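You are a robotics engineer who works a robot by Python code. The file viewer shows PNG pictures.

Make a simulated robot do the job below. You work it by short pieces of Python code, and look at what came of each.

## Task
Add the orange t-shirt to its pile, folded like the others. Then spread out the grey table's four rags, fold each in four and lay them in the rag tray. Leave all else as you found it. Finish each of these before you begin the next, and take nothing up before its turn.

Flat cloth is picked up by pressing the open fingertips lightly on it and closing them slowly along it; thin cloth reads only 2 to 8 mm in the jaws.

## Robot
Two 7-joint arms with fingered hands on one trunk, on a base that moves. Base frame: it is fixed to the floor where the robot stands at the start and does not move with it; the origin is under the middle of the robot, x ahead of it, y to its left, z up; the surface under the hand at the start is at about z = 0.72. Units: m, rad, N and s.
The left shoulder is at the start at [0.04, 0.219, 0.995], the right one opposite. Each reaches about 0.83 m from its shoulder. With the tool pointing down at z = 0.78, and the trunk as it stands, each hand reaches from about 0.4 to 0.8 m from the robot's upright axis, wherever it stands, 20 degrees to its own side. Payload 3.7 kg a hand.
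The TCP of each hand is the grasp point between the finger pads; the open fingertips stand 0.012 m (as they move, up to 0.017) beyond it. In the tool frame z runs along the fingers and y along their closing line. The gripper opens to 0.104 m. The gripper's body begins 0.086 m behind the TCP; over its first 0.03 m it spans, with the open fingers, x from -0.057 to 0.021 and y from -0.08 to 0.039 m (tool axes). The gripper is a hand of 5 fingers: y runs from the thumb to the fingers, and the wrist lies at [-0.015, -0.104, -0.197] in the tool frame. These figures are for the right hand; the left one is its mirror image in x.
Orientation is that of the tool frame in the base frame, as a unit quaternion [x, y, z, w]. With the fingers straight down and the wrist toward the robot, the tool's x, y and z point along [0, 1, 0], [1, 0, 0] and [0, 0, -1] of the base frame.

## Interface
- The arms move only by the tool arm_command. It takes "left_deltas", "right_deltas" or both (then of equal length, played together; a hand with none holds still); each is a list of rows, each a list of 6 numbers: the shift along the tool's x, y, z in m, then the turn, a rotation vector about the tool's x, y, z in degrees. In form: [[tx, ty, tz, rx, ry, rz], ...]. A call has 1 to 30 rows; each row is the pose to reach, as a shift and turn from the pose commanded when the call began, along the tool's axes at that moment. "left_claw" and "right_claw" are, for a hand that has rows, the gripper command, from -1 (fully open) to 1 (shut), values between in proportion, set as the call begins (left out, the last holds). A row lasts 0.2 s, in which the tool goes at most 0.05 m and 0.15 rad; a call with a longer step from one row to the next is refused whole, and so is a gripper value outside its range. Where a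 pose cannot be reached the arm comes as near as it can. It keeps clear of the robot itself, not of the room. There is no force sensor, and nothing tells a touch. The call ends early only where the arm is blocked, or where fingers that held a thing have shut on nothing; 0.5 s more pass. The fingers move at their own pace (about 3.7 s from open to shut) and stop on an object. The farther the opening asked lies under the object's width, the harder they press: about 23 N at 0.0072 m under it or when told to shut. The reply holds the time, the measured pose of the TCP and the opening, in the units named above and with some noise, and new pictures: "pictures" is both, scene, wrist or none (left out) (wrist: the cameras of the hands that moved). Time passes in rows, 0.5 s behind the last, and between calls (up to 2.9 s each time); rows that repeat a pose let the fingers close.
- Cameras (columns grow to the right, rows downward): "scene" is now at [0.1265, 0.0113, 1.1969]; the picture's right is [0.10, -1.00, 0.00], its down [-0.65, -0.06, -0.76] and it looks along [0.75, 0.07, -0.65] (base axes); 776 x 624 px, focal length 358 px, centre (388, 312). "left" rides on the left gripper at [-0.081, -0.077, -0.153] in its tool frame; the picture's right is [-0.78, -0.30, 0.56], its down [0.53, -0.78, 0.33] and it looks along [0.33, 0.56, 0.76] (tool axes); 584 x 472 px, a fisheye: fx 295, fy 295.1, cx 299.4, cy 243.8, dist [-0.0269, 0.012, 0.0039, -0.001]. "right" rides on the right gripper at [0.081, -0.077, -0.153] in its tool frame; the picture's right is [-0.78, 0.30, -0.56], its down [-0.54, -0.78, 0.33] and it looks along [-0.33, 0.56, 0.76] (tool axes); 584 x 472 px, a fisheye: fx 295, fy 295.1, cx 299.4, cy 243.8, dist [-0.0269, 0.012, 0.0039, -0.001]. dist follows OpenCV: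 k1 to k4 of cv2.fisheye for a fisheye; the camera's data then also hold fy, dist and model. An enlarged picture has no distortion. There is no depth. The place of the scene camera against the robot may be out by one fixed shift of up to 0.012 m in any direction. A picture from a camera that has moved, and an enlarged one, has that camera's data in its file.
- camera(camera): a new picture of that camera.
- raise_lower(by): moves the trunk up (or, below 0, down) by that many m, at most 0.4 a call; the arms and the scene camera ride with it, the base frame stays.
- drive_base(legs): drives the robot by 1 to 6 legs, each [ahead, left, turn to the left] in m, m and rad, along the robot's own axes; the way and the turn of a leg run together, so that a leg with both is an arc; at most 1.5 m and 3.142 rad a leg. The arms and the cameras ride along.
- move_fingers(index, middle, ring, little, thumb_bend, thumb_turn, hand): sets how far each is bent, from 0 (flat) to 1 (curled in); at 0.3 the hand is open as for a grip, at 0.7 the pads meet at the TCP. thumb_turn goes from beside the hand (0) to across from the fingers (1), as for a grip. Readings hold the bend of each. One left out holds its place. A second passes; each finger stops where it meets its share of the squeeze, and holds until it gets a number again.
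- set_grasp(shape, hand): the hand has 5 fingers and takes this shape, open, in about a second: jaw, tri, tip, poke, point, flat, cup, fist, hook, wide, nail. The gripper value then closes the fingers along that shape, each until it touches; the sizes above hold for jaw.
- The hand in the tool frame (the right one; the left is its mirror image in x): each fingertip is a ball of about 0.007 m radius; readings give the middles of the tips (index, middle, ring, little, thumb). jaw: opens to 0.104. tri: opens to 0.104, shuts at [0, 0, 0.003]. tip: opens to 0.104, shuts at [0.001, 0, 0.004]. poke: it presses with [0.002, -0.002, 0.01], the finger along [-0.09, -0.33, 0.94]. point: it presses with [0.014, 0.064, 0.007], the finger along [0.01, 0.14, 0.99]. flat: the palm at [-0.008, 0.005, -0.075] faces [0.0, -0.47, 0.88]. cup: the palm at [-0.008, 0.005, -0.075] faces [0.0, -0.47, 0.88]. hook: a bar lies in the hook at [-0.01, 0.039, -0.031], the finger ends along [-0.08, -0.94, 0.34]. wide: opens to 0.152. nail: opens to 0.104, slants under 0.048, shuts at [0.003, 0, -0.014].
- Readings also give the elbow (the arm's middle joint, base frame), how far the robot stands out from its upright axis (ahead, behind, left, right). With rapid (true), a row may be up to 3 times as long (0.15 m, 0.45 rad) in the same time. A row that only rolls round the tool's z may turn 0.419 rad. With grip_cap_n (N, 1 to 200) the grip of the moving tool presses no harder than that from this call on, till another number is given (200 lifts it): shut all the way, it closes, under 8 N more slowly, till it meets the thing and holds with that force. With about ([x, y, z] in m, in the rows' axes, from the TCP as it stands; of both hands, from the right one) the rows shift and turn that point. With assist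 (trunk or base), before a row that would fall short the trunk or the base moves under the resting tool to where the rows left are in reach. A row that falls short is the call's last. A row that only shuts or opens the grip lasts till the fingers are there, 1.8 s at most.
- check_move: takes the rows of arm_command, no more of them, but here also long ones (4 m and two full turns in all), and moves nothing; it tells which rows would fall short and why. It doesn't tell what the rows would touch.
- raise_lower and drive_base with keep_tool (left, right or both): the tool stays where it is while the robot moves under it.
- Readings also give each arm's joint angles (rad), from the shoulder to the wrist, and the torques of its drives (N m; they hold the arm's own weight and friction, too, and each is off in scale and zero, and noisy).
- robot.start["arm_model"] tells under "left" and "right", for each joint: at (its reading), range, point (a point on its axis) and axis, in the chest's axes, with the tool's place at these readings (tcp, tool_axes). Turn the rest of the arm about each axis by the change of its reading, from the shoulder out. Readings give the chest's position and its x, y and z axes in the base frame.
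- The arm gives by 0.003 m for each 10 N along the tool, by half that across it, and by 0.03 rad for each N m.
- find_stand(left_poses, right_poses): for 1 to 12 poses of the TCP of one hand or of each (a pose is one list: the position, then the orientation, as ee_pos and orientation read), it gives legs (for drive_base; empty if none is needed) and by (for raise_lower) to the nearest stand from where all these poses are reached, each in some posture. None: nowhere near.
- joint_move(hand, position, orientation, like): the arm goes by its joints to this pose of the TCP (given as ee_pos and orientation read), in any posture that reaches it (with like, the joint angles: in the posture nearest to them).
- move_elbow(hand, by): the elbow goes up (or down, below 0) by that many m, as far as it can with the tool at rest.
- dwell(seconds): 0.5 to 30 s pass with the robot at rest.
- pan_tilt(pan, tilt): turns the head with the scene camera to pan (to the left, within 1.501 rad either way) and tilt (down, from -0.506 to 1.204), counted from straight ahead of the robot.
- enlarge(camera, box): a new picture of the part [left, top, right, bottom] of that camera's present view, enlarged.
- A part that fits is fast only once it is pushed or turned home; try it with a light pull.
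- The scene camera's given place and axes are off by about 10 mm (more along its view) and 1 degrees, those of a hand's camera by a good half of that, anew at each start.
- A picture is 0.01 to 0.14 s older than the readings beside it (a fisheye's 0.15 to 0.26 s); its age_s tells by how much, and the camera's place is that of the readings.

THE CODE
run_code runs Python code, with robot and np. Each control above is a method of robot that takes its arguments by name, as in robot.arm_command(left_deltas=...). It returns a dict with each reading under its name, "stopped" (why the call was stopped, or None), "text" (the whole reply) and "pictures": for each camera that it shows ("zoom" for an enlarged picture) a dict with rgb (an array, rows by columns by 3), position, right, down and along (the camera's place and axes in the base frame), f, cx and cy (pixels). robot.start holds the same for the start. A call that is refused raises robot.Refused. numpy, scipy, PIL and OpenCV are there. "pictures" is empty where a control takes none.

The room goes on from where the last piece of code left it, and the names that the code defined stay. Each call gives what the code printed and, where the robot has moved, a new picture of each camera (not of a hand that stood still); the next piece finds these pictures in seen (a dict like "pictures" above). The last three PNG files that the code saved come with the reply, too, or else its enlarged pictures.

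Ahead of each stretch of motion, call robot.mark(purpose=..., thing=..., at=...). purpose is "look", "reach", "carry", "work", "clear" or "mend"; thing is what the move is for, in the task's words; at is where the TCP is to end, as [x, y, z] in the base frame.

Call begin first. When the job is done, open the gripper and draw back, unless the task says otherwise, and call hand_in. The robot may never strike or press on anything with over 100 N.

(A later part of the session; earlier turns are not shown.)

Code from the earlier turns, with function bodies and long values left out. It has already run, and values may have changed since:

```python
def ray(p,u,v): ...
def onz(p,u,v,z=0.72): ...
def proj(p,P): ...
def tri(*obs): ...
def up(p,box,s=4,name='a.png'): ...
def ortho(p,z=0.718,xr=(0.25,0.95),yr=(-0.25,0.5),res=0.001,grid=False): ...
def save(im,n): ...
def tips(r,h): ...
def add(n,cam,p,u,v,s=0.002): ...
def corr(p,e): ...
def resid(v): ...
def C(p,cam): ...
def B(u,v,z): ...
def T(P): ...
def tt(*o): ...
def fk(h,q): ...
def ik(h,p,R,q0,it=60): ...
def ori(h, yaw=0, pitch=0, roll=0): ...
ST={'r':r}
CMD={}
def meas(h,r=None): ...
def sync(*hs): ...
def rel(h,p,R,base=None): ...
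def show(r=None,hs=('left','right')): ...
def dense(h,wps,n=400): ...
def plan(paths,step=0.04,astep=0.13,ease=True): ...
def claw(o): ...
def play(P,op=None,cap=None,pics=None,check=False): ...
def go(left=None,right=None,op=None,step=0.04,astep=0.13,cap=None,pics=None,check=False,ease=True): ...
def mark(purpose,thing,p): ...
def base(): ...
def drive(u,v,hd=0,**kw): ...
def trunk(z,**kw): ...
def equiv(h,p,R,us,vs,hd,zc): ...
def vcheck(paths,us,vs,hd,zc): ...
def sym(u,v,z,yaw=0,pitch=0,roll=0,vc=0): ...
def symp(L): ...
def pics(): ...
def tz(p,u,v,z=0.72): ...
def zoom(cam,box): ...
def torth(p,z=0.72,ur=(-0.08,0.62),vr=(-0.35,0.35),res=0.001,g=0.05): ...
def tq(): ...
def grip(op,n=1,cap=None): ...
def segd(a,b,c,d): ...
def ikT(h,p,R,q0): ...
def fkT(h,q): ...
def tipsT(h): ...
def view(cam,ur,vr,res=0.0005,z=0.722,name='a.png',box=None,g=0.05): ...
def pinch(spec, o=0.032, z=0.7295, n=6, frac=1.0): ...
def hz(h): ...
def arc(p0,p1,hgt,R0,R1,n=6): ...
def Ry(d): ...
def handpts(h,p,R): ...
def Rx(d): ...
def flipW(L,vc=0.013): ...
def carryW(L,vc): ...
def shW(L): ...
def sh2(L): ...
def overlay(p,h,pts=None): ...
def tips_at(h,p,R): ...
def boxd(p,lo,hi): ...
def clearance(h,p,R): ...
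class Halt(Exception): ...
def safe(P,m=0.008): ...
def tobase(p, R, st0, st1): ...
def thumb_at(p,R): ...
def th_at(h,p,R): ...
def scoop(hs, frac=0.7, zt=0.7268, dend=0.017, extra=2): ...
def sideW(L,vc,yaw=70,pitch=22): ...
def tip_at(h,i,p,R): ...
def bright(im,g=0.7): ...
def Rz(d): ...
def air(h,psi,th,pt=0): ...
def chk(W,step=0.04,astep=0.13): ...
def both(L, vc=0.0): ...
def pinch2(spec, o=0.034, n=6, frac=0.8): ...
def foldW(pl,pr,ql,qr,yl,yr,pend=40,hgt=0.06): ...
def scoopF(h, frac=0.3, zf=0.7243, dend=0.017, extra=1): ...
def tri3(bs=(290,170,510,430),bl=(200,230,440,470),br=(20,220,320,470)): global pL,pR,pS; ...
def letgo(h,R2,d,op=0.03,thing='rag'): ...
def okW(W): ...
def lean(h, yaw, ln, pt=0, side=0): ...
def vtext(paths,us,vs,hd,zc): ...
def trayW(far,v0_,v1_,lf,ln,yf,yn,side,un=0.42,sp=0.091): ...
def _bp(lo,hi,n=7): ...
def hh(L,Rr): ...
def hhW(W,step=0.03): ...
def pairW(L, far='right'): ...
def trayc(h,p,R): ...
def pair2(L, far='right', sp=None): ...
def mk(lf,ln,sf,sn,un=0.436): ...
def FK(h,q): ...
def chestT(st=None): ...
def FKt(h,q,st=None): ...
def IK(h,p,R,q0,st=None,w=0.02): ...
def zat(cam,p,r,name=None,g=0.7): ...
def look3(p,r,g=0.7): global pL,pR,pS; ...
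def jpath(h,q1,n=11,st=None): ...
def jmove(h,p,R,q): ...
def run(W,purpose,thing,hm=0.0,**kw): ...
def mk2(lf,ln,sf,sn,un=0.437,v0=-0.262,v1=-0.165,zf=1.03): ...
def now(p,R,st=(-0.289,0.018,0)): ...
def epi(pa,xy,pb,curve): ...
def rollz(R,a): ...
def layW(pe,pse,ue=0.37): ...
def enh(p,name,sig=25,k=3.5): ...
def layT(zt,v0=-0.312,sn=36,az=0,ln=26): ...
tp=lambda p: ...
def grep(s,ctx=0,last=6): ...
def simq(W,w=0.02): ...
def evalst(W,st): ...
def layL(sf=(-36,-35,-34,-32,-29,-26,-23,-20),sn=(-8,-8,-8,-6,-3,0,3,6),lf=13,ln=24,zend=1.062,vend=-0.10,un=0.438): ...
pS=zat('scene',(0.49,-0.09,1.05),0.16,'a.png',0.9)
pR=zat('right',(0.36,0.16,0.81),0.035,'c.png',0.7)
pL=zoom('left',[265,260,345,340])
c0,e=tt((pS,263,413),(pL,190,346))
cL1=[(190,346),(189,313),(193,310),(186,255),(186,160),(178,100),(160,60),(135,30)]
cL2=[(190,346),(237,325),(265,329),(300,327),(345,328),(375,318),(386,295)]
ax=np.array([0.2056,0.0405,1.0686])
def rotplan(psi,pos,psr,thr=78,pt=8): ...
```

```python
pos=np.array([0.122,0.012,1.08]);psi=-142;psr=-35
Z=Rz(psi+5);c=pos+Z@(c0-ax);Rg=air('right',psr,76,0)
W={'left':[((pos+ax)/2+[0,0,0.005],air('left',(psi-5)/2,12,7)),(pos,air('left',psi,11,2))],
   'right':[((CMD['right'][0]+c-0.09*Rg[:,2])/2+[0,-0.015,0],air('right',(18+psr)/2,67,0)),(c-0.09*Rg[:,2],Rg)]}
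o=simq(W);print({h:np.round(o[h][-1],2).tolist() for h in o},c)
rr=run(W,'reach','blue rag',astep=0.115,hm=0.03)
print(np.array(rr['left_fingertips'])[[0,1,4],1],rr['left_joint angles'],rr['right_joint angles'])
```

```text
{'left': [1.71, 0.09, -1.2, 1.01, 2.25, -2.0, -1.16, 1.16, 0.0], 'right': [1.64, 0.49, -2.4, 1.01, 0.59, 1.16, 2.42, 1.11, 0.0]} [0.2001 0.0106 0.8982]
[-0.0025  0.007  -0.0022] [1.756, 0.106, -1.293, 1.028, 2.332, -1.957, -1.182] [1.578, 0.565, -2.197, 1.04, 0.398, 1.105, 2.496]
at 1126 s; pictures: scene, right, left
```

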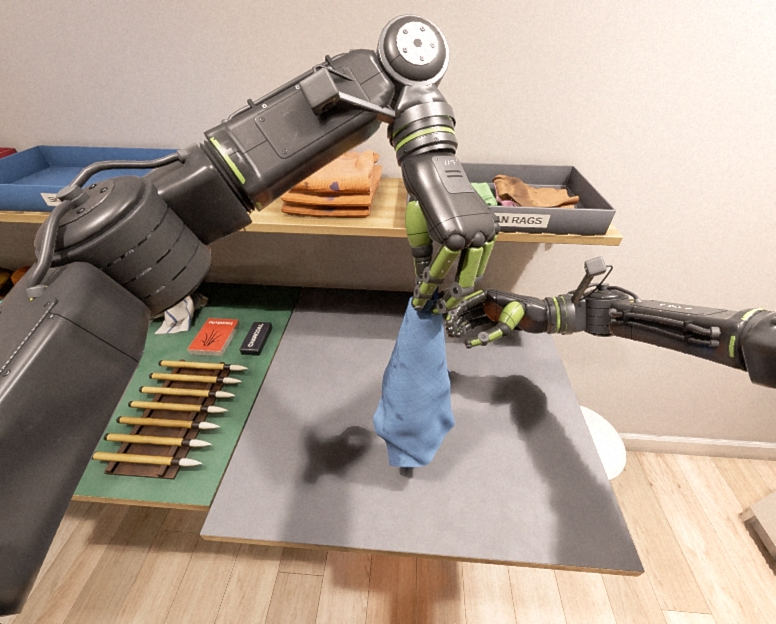

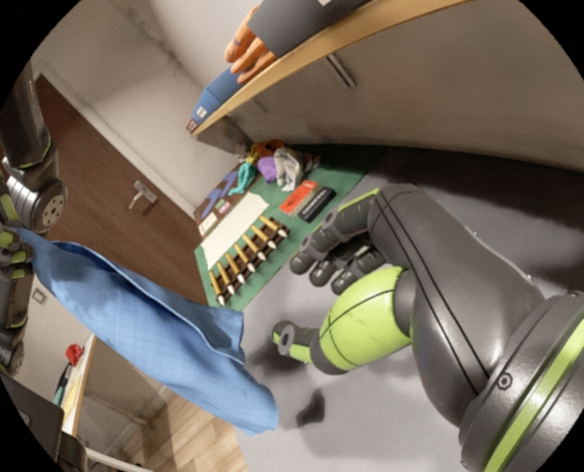

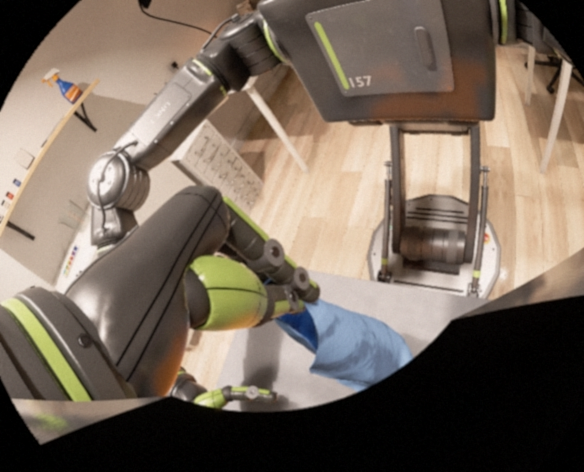

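```python
print(np.array(rr['left_fingertips']),np.round((meas('left')[0]-CMD['left'][0])*1000,1),rr['left_joint torques'])
pS=zat('scene',(0.16,0.0,0.9),0.13,'a.png',0.7)
pL=zoom('left',[250,265,420,420]);save(bright(pL['rgb'],0.7),'b.png')
pR=zoom('right',[90,230,310,450]);save(bright(pR['rgb'],0.7),'c.png')
```

```text
[[-0.0079 -0.0025  0.0019]
 [ 0.0106  0.007   0.0071]
 [ 0.0269  0.0003  0.0005]
 [ 0.0432  0.0019 -0.0116]
 [ 0.0052 -0.0022  0.0027]] [ 0.3 -0.2 -0.3] [17.36, 0.25, 5.46, -0.55, 0.97, 0.02, 0.1]
at 1129 s; pictures: a.png, b.png, c.png
```

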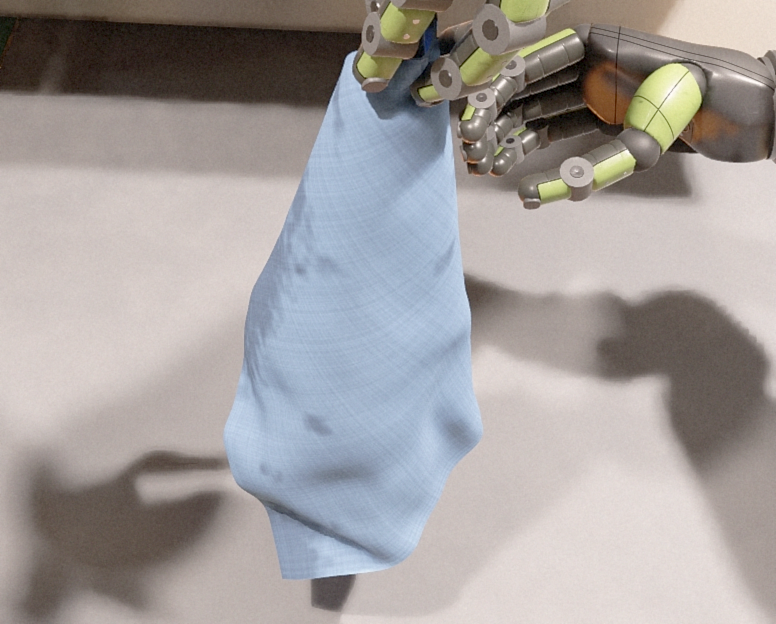

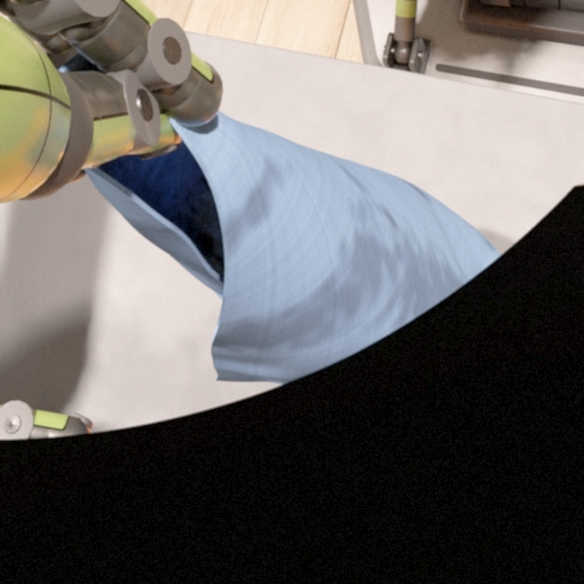

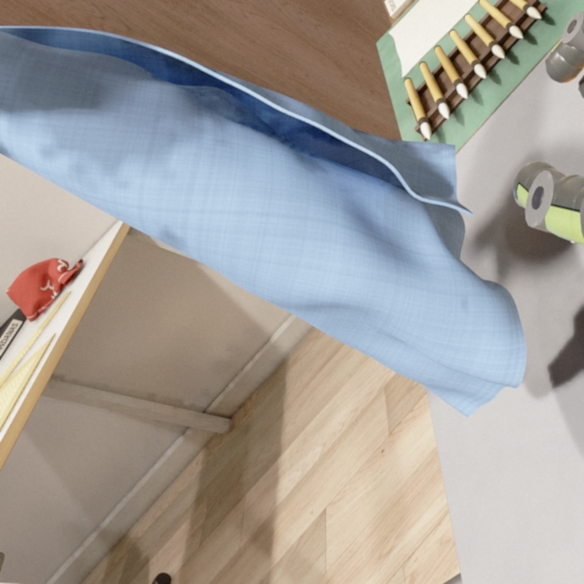

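```python
print('prev',tt((pL,217,379),(pR,472,212)))
pS=zat('scene',(0.16,0.0,0.9),0.13,'a.png',0.7)
pL=zoom('left',[280,310,370,400]);save(bright(pL['rgb'],0.7),'b.png')
pR=zoom('right',[180,275,300,395]);save(bright(pR['rgb'],0.7),'c.png')
```

```text
prev (array([ 0.1904, -0.0245,  0.8981]), array([0.0038, 0.0038]))
at 1129 s; pictures: a.png, b.png, c.png
```

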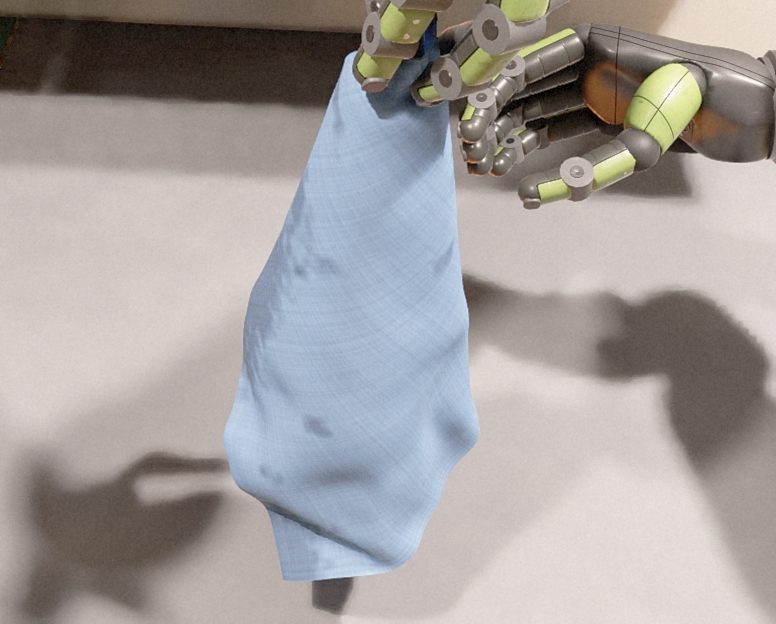

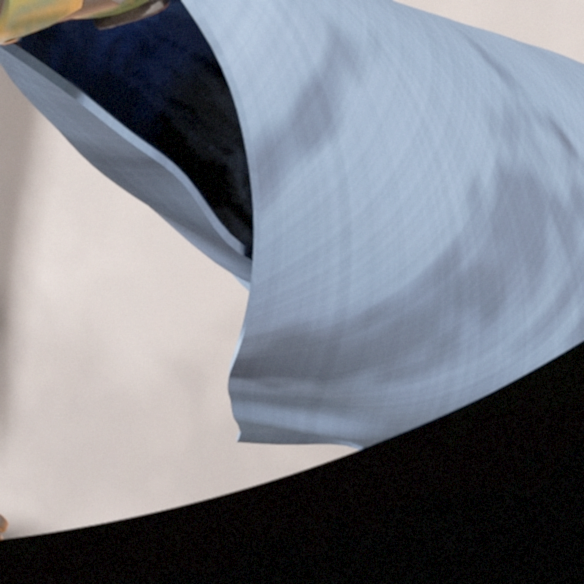

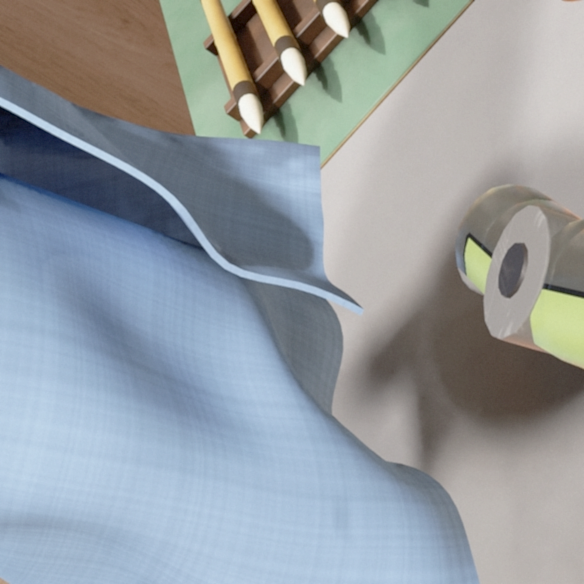

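```python
c0,e=tt((pL,239,441),(pR,361,311));print('corner',c0,e)
cR1=[(361,311),(330,296),(280,283),(230,270),(200,232),(165,192),(100,158),(0,100)]
for xy in [(231,412),(230,378),(243,330),(251,260),(250,180)]: print('up hem',xy,epi(pL,xy,pR,cR1))
cR2=[(361,311),(345,295),(325,275),(322,220),(319,146)]
for xy in [(270,442),(310,443),(358,447)]: print('low hem',xy,epi(pL,xy,pR,cR2))
print(CMD['right'][0],np.round(CMD['right'][1],2))
print('R thumb by L', tz(pL,0,527,0.93), tipsT('right'))
```

```text
corner [ 0.1902 -0.025   0.8971] [0.0031 0.0031]
up hem (231, 412) (array([ 0.1831, -0.0194,  0.9212]), np.float64(0.0025), array([230., 270.]))
up hem (230, 378) (array([ 0.1802, -0.0204,  0.9214]), np.float64(0.0056), array([230., 270.]))
up hem (243, 330) (array([ 0.1751, -0.0193,  0.9205]), np.float64(0.0099), array([230., 270.]))
up hem (251, 260) (array([ 0.1676, -0.0007,  0.9684]), np.float64(0.0155), array([  0., 100.]))
up hem (250, 180) (array([ 0.1612, -0.0019,  0.9701]), np.float64(0.022), array([  0., 100.]))
low hem (270, 442) (array([ 0.1883, -0.0198,  0.8933]), np.float64(0.003), array([361., 311.]))
low hem (310, 443) (array([ 0.1858, -0.0131,  0.8882]), np.float64(0.0029), array([361., 311.]))
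low hem (358, 447) (array([ 0.183 , -0.0048,  0.8822]), np.float64(0.0026), array([361., 311.]))
[ 0.2502 -0.061   0.92  ] [[-0.14  0.82 -0.56]
 [ 0.2   0.57  0.79]
 [ 0.97 -0.   -0.24]]
R thumb by L [ 0.2156 -0.0566  0.93  ] [[ 0.2661 -0.0432  0.9251]
 [ 0.2689 -0.0461  0.9084]
 [ 0.2729 -0.0519  0.8919]
 [ 0.2838 -0.0635  0.8809]
 [ 0.2297 -0.0714  0.9195]]
at 1129 s; pictures: none, as the robot has not moved
```

```python
Rg=air('right',-18,78,0);G=np.array([0.181,-0.004,0.914])
W={'right':[(G-0.07*Rg[:,2]+[0.012,0,0],air('right',-24,77,0)),(G-0.042*Rg[:,2],Rg)]}
rr=run(W,'reach','blue rag',op={'right':0.03},step=0.02,astep=0.1)
print(rr['right_joint angles'],np.array(rr['left_fingertips'])[[0,1,4],1]);print(tipsT('right'))
pS=zat('scene',(0.18,-0.03,0.91),0.08,'a.png',0.7)
pL=zoom('left',[260,310,370,420]);save(bright(pL['rgb'],0.7),'b.png')
pR=zoom('right',[190,225,350,385]);save(bright(pR['rgb'],0.7),'c.png')
```

```text
[1.552, 0.89, -2.056, 1.695, 0.56, 0.497, 2.236] [-0.0025  0.007  -0.0022]
[[ 0.2129 -0.0303  0.9274]
 [ 0.2133 -0.034   0.9106]
 [ 0.2166 -0.0397  0.895 ]
 [ 0.2235 -0.0543  0.8822]
 [ 0.1704 -0.0466  0.9221]]
at 1132 s; pictures: scene, right, a.png, b.png, c.png
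```

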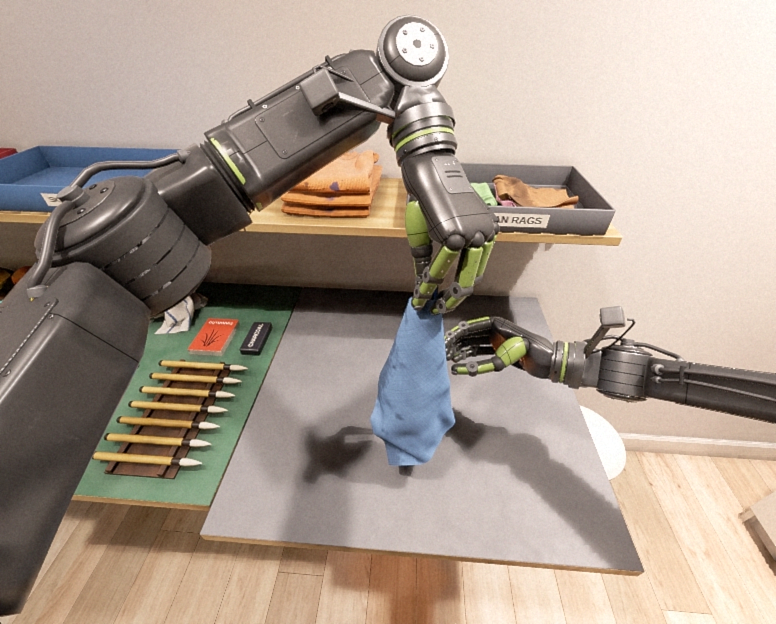

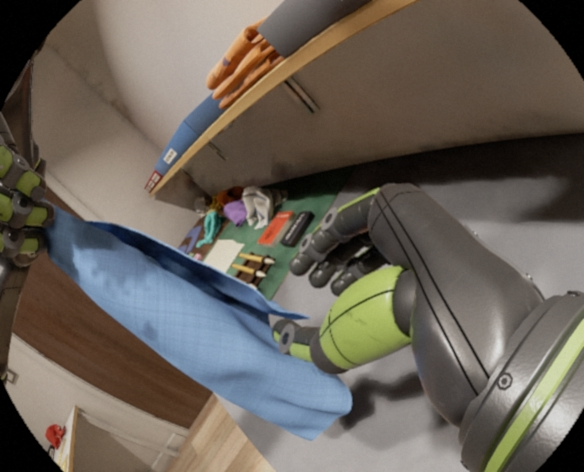

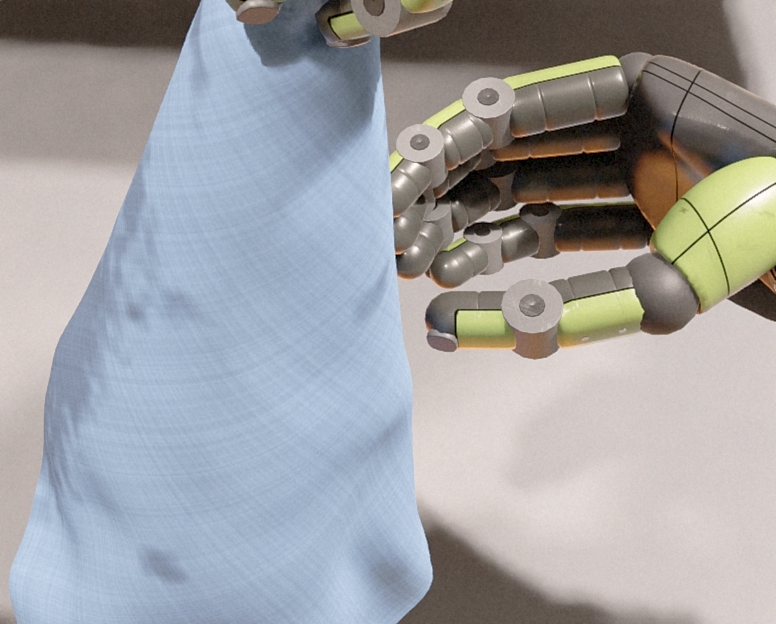

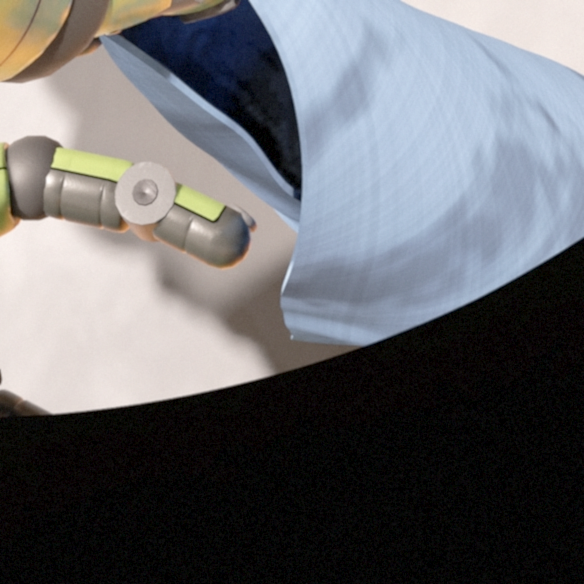

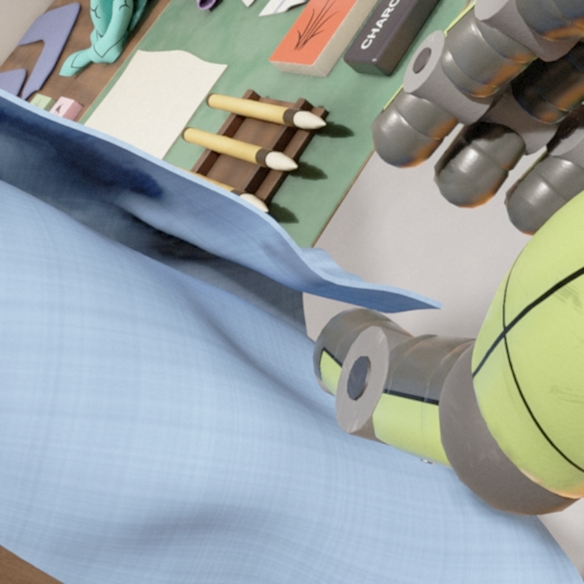

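```python
c1,e=tt((pL,292,338),(pR,440,306));th,e2=tt((pL,226,241),(pR,345,346));print(c1,e,th,e2,tt((pS,448,315),(pR,345,346)))
k1,e=tt((pL,281,295),(pR,318,268));print('kink',k1,e)
p,R=CMD['right'];tht=tipsT('right')[4]
for n,x in (('corner',c1),('kink',k1)): print(n,'tool',np.round((x-th+tht-p)@R,4),np.round((x-p)@R,4))
cR2=[(440,306),(410,311),(380,312),(340,302),(303,292)]
for xy in [(325,342),(360,346)]: r=epi(pL,xy,pR,cR2);print('low hem',xy,r,np.round((r[0]-p)@R,4))
```

```text
[ 0.1882 -0.0283  0.8963] [0.0029 0.0029] [ 0.1701 -0.0426  0.9233] [0.0025 0.0025] (array([ 0.1716, -0.0438,  0.9232]), array([0.0012, 0.0012]))
kink [ 0.1789 -0.0235  0.9248] [0.0043 0.0043]
corner tool [-0.0246 -0.0016  0.0174] [-0.0226 -0.0006  0.0209]
kink tool [ 0.0049 -0.0089  0.0187] [ 0.0069 -0.008   0.0223]
low hem (325, 342) (array([ 0.1823, -0.0154,  0.906 ]), np.float64(0.0), array([357., 306.])) [-0.0102 -0.0023  0.0327]
low hem (360, 346) (array([ 0.1796, -0.0046,  0.9109]), np.float64(0.0), array([311., 294.])) [-0.0031 -0.0015  0.0425]
at 1132 s; pictures: none, as the robot has not moved
```

```python
p,R=CMD['right'];print('before',np.round(p,4),ST['r']['time'])
G=p+R@np.array([-0.001,-0.003,0.043])
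rr=run({'right':[(G,R)]},'reach','blue rag',step=0.012)
print(rr['right_joint angles'],np.array(rr['left_fingertips'])[[0,1,4],1]);print(tipsT('right'))
pS=zat('scene',(0.18,-0.03,0.91),0.08,'a.png',0.7)
pL=zoom('left',[260,310,370,420]);save(bright(pL['rgb'],0.7),'b.png')
pR=zoom('right',[200,220,380,400]);save(bright(pR['rgb'],0.7),'c.png')
```

```text
before [ 0.1937 -0.0431  0.9227] 1130.8
[1.454, 0.85, -1.957, 1.759, 0.616, 0.375, 2.133] [-0.0025  0.007  -0.0022]
[[ 0.1971  0.0081  0.9181]
 [ 0.1975  0.0043  0.9013]
 [ 0.2007 -0.0014  0.8857]
 [ 0.2078 -0.016   0.8729]
 [ 0.1546 -0.0083  0.9128]]
at 1136 s; pictures: scene, right, a.png, b.png, c.png
```

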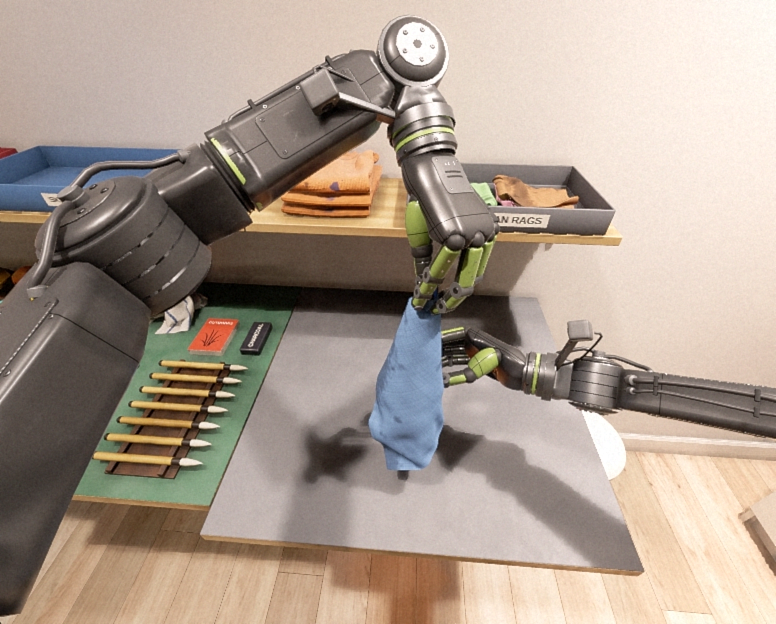

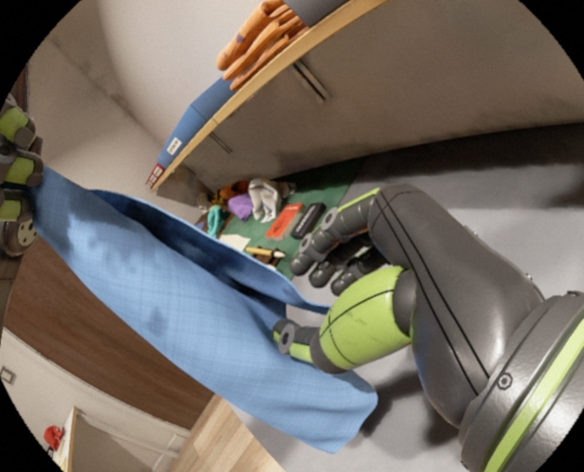

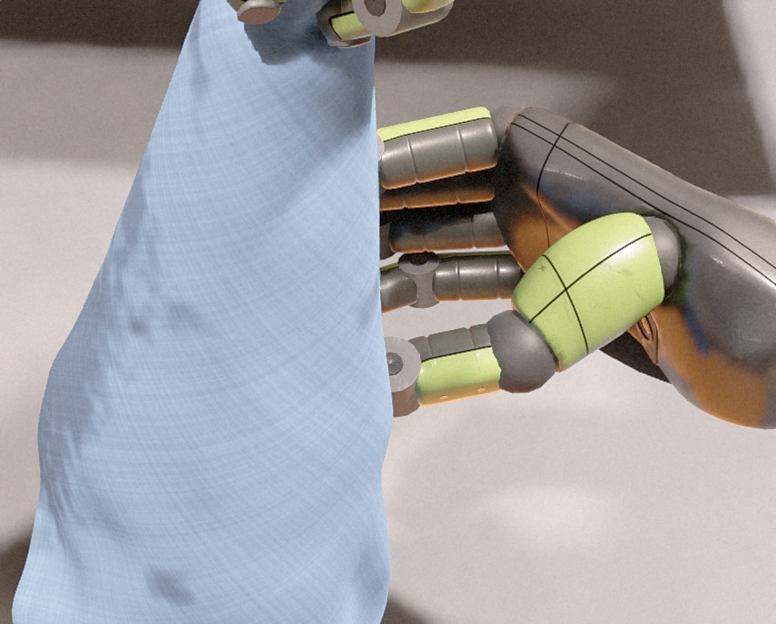

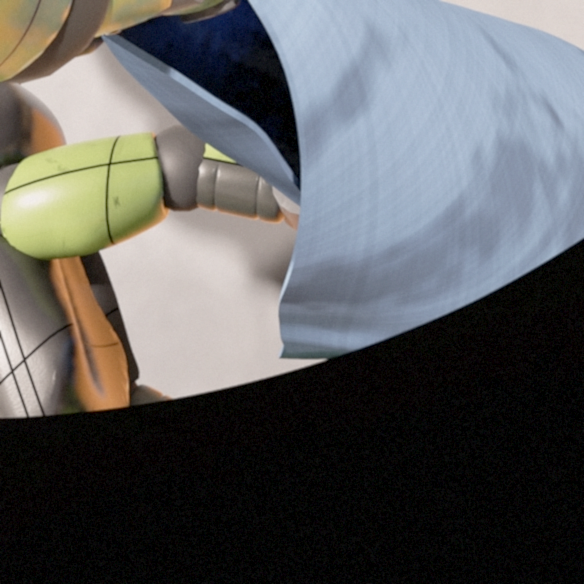

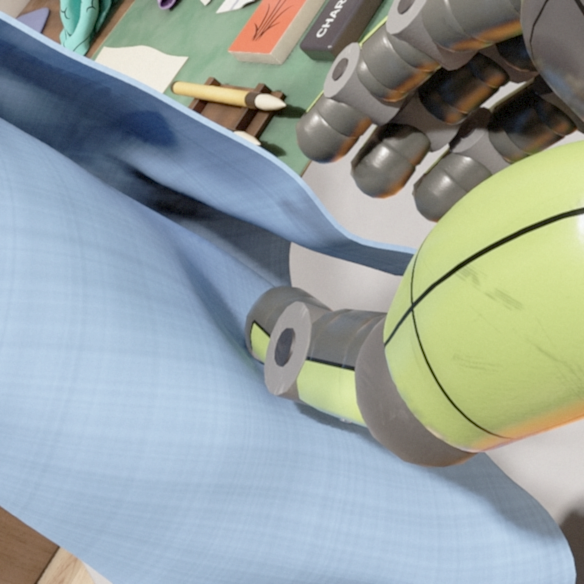

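```python
p,R=CMD['right']
P={'right':[(p+R@np.array([0,d,0]),R) for d in (0.002,0.004,0.006,0.007,0.007,0.007)]}
mark('reach','blue rag',P['right'][-1][0]);rr=play(P,{'right':0},cap=10)
print(np.array(rr['right_fingertips'])[[0,1,2,4]],np.array(rr['left_fingertips'])[[0,1,4],1])
pS=zat('scene',(0.18,-0.03,0.91),0.08,'a.png',0.7)
pL=zoom('left',[260,310,370,420]);save(bright(pL['rgb'],0.7),'b.png')
pR=zoom('right',[200,220,380,400]);save(bright(pR['rgb'],0.7),'c.png')
```

```text
[[ 0.0064  0.0038  0.0052]
 [-0.0102  0.0033  0.0045]
 [-0.0279  0.001   0.    ]
 [ 0.0005 -0.0092  0.0036]] [-0.0025  0.007  -0.0022]
at 1138 s; pictures: scene, right, a.png, b.png, c.png
```

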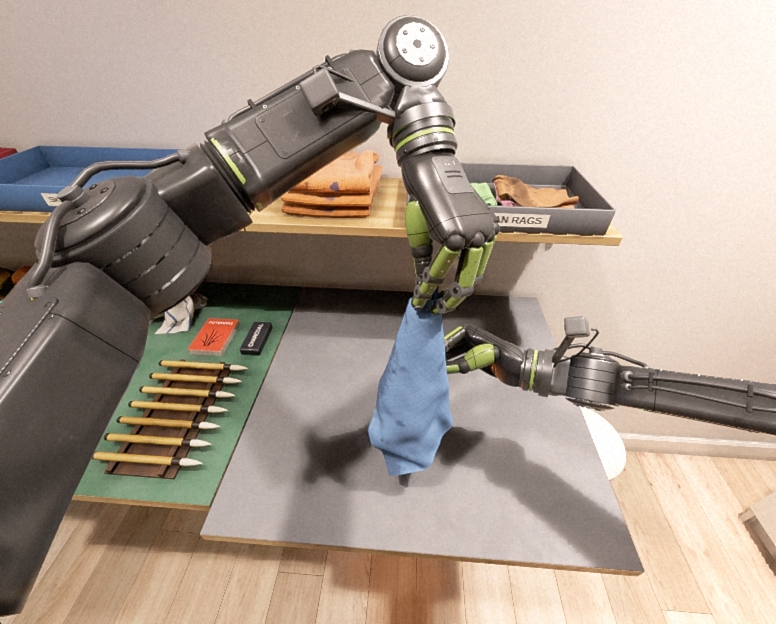

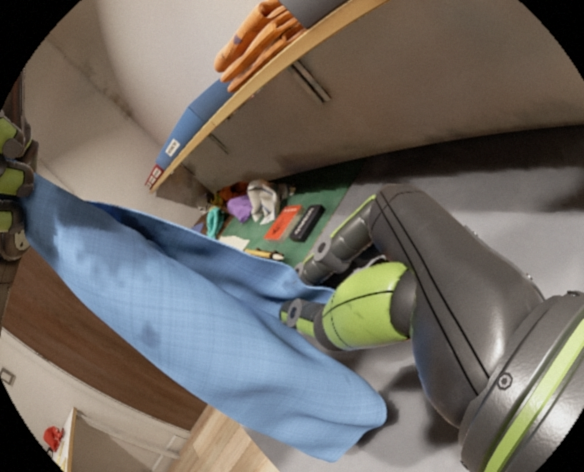

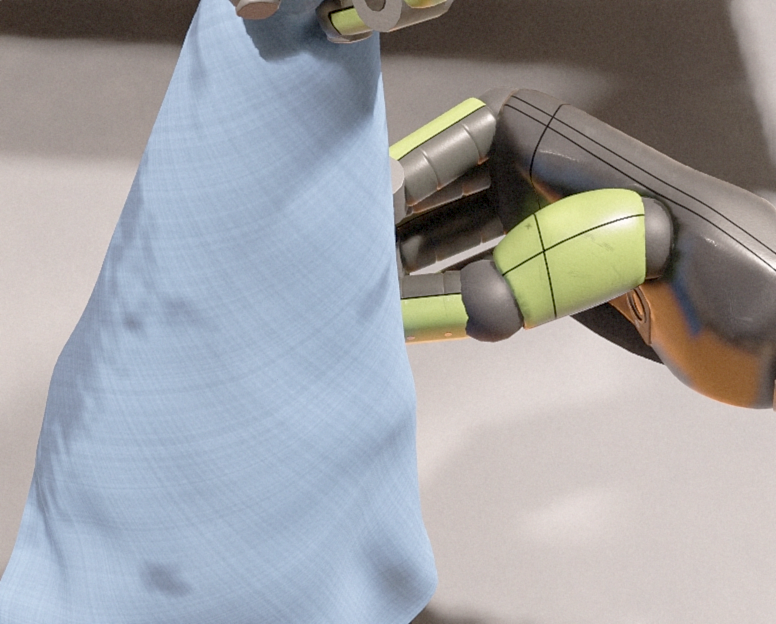

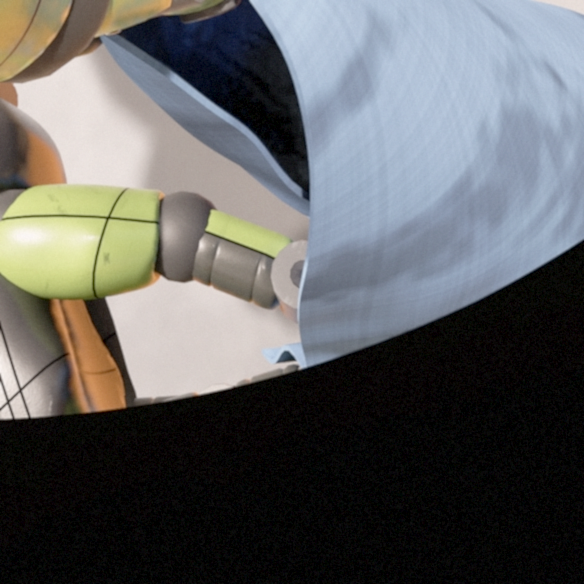

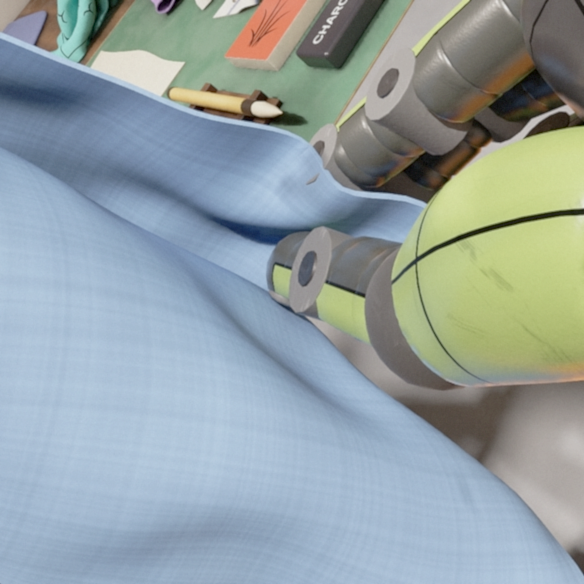

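```python
print(np.linalg.norm(CMD['left'][0]-CMD['right'][0]))
W={'left':[((0.13,0.04,1.075),air('left',-100,14,4)),((0.148,0.072,1.06),air('left',-52,20,7)),((0.16,0.09,1.04),air('left',-10,26,10))],
   'right':[((0.186,-0.04,0.95),air('right',-16,66,2)),((0.176,-0.07,0.995),air('right',-13,46,6)),((0.16,-0.08,1.04),air('right',-10,26,10))]}
print(hhW(W));chk(W)
P=plan(W,0.03,0.115);print(np.round([np.linalg.norm(a[0]-b[0]) for a,b in zip(P['left'],P['right'])],3))
o=simq(W)
for h in o: print(h);print(np.round(o[h][::4],2));print(np.round(o[h][-1],2))
```

```text
0.17906029455654981
[0.075 0.076 0.079 0.087 0.087 0.082 0.078 0.076 0.077 0.078 0.08  0.085
 0.084 0.085 0.086 0.089 0.094 0.101 0.11  0.113]
19 True every row is in reach | left 
[0.177 0.173 0.169 0.165 0.162 0.16  0.158 0.157 0.156 0.156 0.156 0.157
 0.158 0.159 0.159 0.161 0.162 0.164 0.167 0.169 0.17 ]
left
[[ 1.75  0.13 -1.29  1.04  2.33 -1.93 -1.15  1.17  0.  ]
 [ 1.73  0.33 -1.3   1.26  2.33 -1.67 -0.82  1.16  0.  ]
 [ 1.73  0.54 -1.33  1.48  2.28 -1.41 -0.49  1.15  0.  ]
 [ 1.75  0.72 -1.39  1.7   2.15 -1.15 -0.12  1.15  0.  ]
 [ 1.82  0.87 -1.49  1.91  1.9  -0.93  0.39  1.16  0.  ]
 [ 1.87  0.95 -1.57  2.13  1.44 -0.88  1.09  1.17  0.  ]]
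[ 1.87  0.94 -1.58  2.24  1.17 -1.    1.51  1.17  0.  ]
right
[[ 1.47  0.83 -1.97  1.74  0.61  0.37  2.15  1.07  0.  ]
 [ 1.65  0.9  -2.08  1.83  0.56  0.28  2.22  1.11  0.  ]
 [ 1.89  0.93 -2.23  1.92  0.51  0.18  2.29  1.16  0.  ]
 [ 2.18  0.9  -2.44  2.03  0.5   0.05  2.35  1.21  0.  ]
 [ 2.42  0.84 -2.57  2.13  0.96 -0.09  1.94  1.26  0.  ]
 [ 2.58  0.78 -2.57  2.21  1.13 -0.29  1.8   1.29  0.  ]]
[ 2.68  0.71 -2.56  2.24  1.17 -0.39  1.8   1.32  0.  ]
at 1141 s; pictures: scene
```

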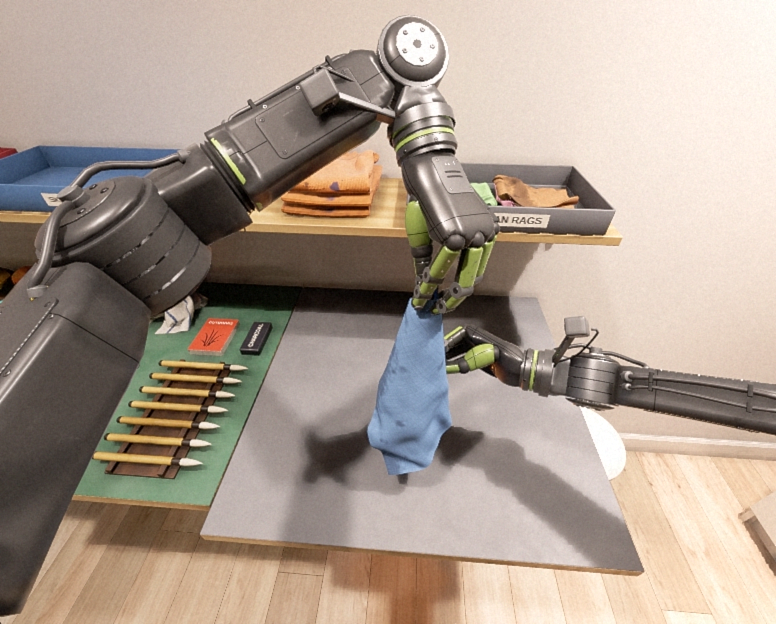

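```python
W={'left':[((0.13,0.042,1.062),air('left',-100,14,4)),((0.148,0.072,1.045),air('left',-52,20,7)),((0.16,0.09,1.02),air('left',-8,26,10))],
   'right':[((0.178,-0.035,0.925),air('right',12,70,2)),((0.168,-0.068,0.97),air('right',12,48,6)),((0.16,-0.08,1.02),air('right',-8,26,10))]}
print(hhW(W).min());chk(W)
P=plan(W,0.03,0.115);print(np.round([np.linalg.norm(a[0]-b[0]) for a,b in zip(P['left'],P['right'])],3))
o=simq(W)
for h in ('right',): print(h);print(np.round(o[h][::3],2));print(np.round(o[h][-1],2))
```

```text
0.069
19 True every row is in reach | left 
[0.178 0.175 0.172 0.169 0.167 0.165 0.164 0.163 0.162 0.161 0.16  0.16
 0.16  0.16  0.161 0.161 0.163 0.165 0.167 0.169 0.17 ]
right
[[ 1.43  0.85 -1.92  1.76  0.64  0.33  2.11  1.07  0.  ]
 [ 1.    0.97 -1.38  1.99  0.57 -0.12  2.01  1.    0.  ]
 [ 0.7   0.95 -1.04  2.19  0.24 -0.52  2.21  0.96  0.  ]
 [ 0.78  0.98 -1.05  2.28  0.3  -0.73  2.17  0.97  0.  ]
 [ 0.92  1.   -1.08  2.34  0.46 -0.91  2.06  1.    0.  ]
 [ 1.07  0.99 -1.09  2.38  0.6  -1.1   1.96  1.02  0.  ]
 [ 1.2   1.   -1.09  2.35  0.81 -1.13  1.72  1.05  0.  ]
 [ 1.33  0.98 -1.09  2.3   0.99 -1.19  1.49  1.07  0.  ]]
[ 1.39  0.96 -1.09  2.28  1.07 -1.23  1.38  1.08  0.  ]
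at 1144 s; pictures: scene
```

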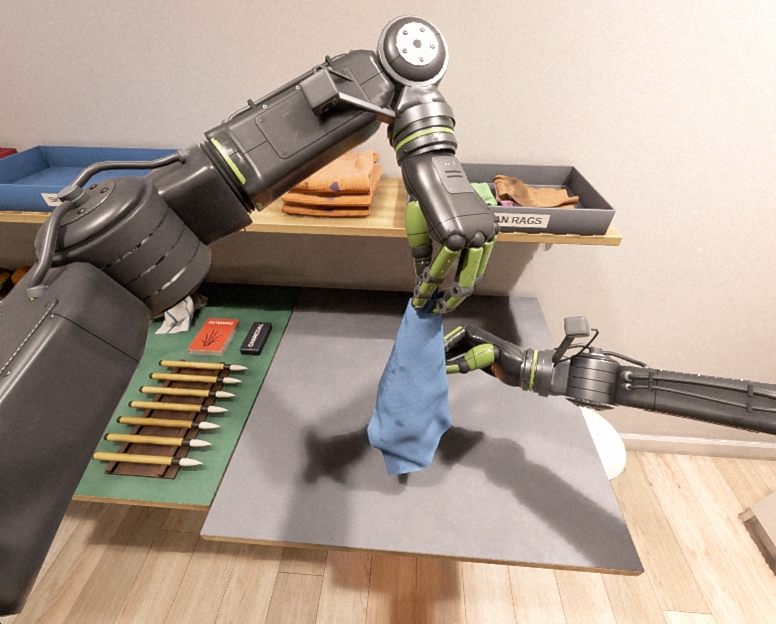

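```python
rr=run(W,'work','blue rag',step=0.03,astep=0.115,hm=0.03)
for h in ('left','right'): print(np.array(rr[h+'_fingertips'])[[0,1,4],1],rr[h+'_joint angles'])
look3((0.16,0.02,0.9),0.16,0.7)
```

```text
[-0.0024  0.0049 -0.0006] [1.855, 0.927, -1.632, 2.271, 1.058, -1.011, 1.621]
[ 0.0043  0.0027 -0.0092] [1.265, 0.92, -0.944, 2.278, 1.054, -1.302, 1.337]
at 1153 s; pictures: scene, right, left, a.png, b.png, c.png
```

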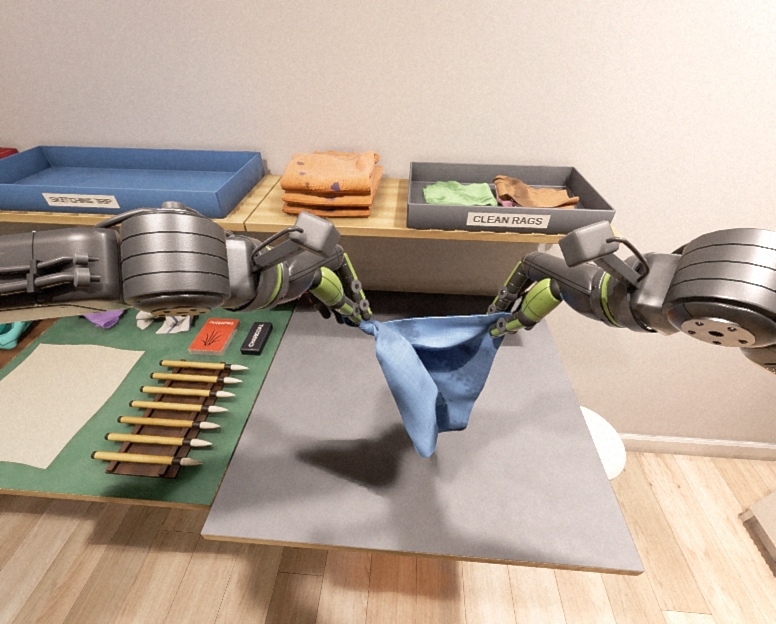

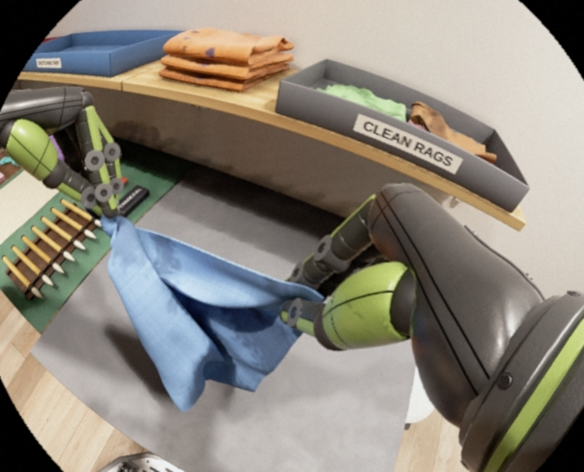

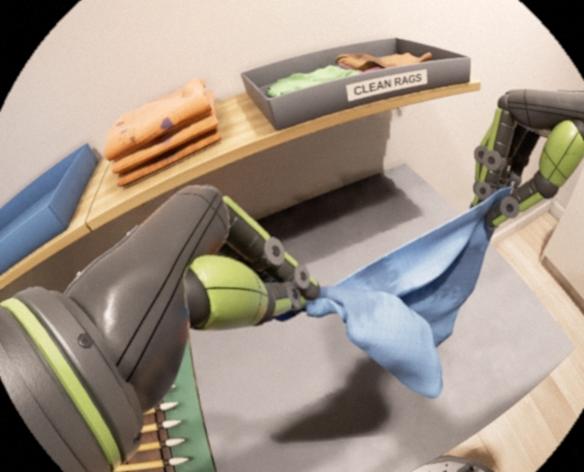

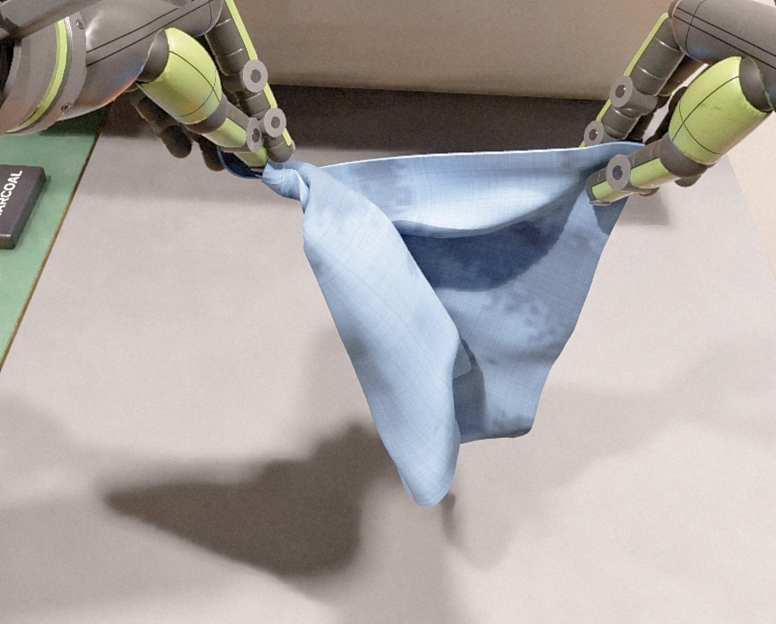

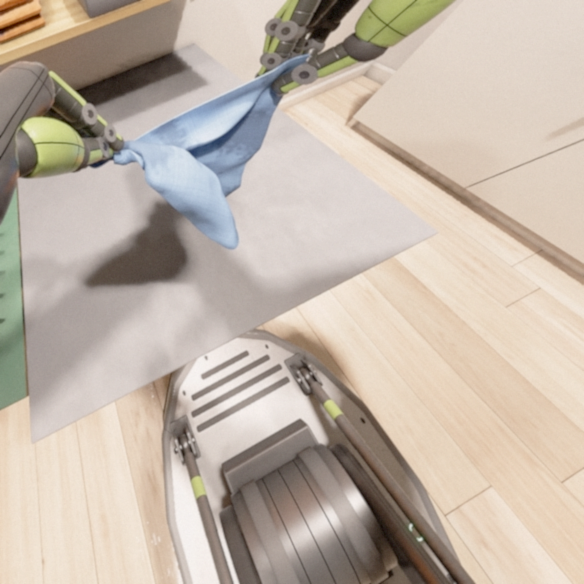

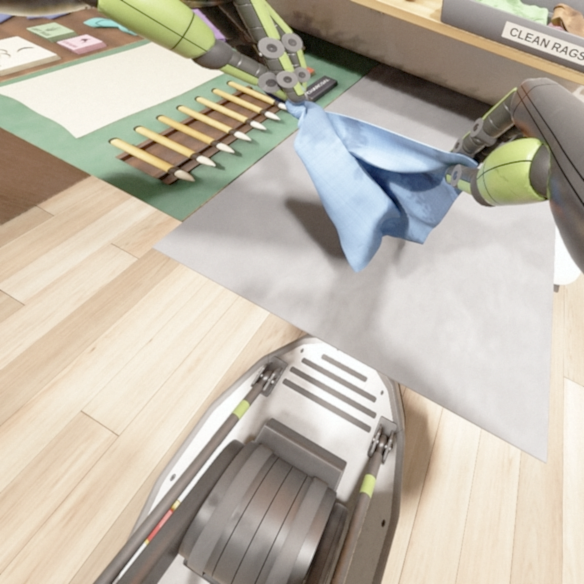

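```python
W1={'right':[((0.215,-0.03,1.078),air('right',-9,20,14))],'left':[((0.19,0.078,0.985),air('left',2,42,7))]}
W2={'right':[((0.228,-0.018,1.085),air('right',-10,17,16)),((0.235,-0.012,1.087),air('right',-10,14,18))],
    'left':[((0.18,0.135,0.945),air('left',16,58,3)),((0.17,0.165,0.875),air('left',30,74,0))]}
print(hhW(W1).min());chk(W1)
rr=run(W1,'work','blue rag',step=0.025,hm=0.02)
P=plan(W2,0.03,0.11)
for h in P: P[h]=[CMD[h]]*3+P[h]
print([round(float(hh(a,b)),3) for a,b in zip(P['left'],P['right'])],safe(P));r=play(P,check=True)
if 'every row' in r['text']:
    mark('reach','blue rag',P['left'][-1][0]);rr=play(P,{'left':0.032})
    print(np.array(rr['right_fingertips'])[[0,1,4],1],rr['right_joint angles'],rr['left_joint angles'])
```

```text
0.082
3 True every row is in reach | left 
[0.082, 0.082, 0.082, 0.095, 0.121, 0.139, 0.157, 0.178, 0.199, 0.209] True
10 rows: every row is in reach
left fingertips at the last pose, as now bent (base frame): [[0.498, 0.268, 0.883], [0.503, 0.273, 0.864], [0.495, 0.28, 0.849], [0.49, 0.296, 0.837], [0.498, 0.271, 0.872]]
right fingertips at the last pose, as now bent (base frame): [[0.547, 0.1, 1.086], [0.548, 0.082, 1.081], [0.546, 0.064, 1.08], [0.545, 0.048, 1.088], [0.537, 0.092, 1.081]]
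[ 0.0032  0.0027 -0.0084] [1.545, 0.548, -1.087, 1.958, 0.895, -1.47, 1.237] [0.525, 1.155, -1.155, 2.243, -0.538, -0.667, 3.0]
at 1158 s; pictures: scene, right, left
```

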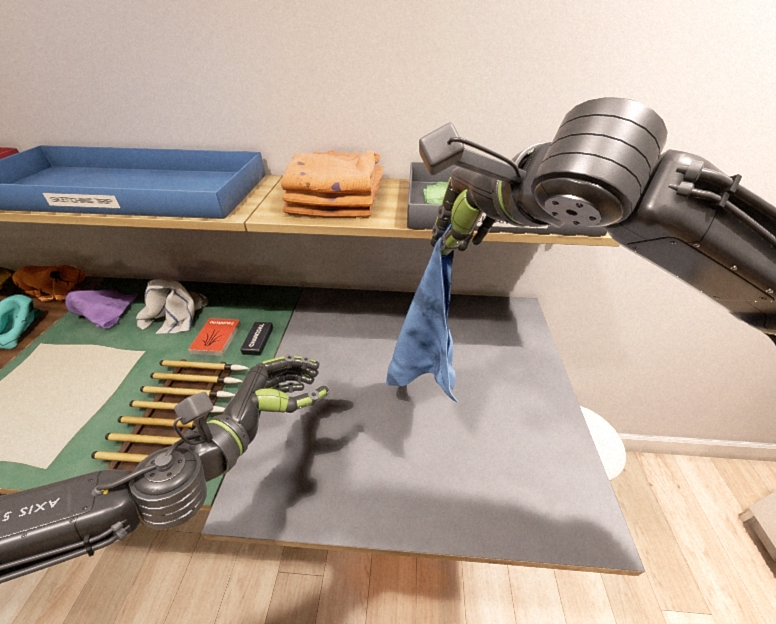

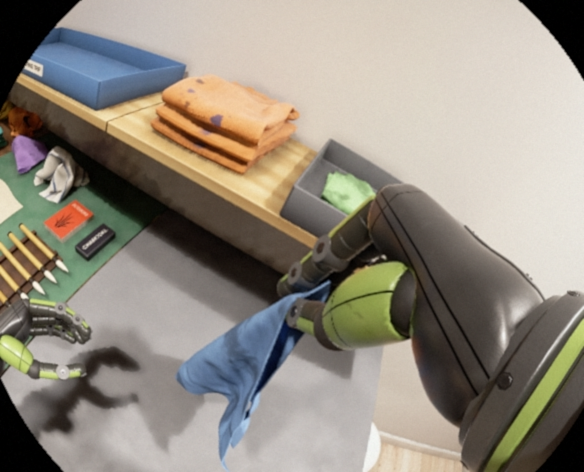

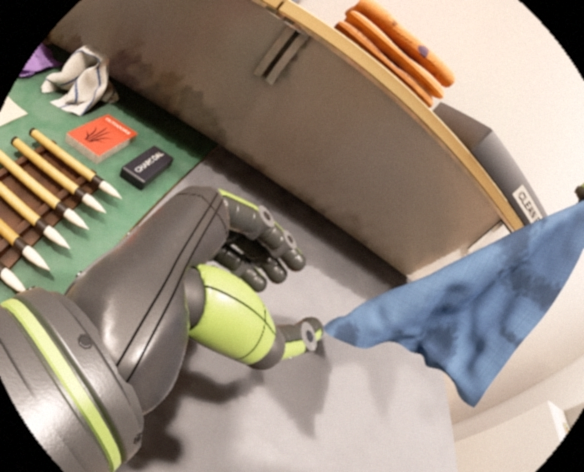

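```python
look3((0.2,-0.01,0.87),0.11,0.7)
```

```text
at 1162 s; pictures: a.png, b.png, c.png
```

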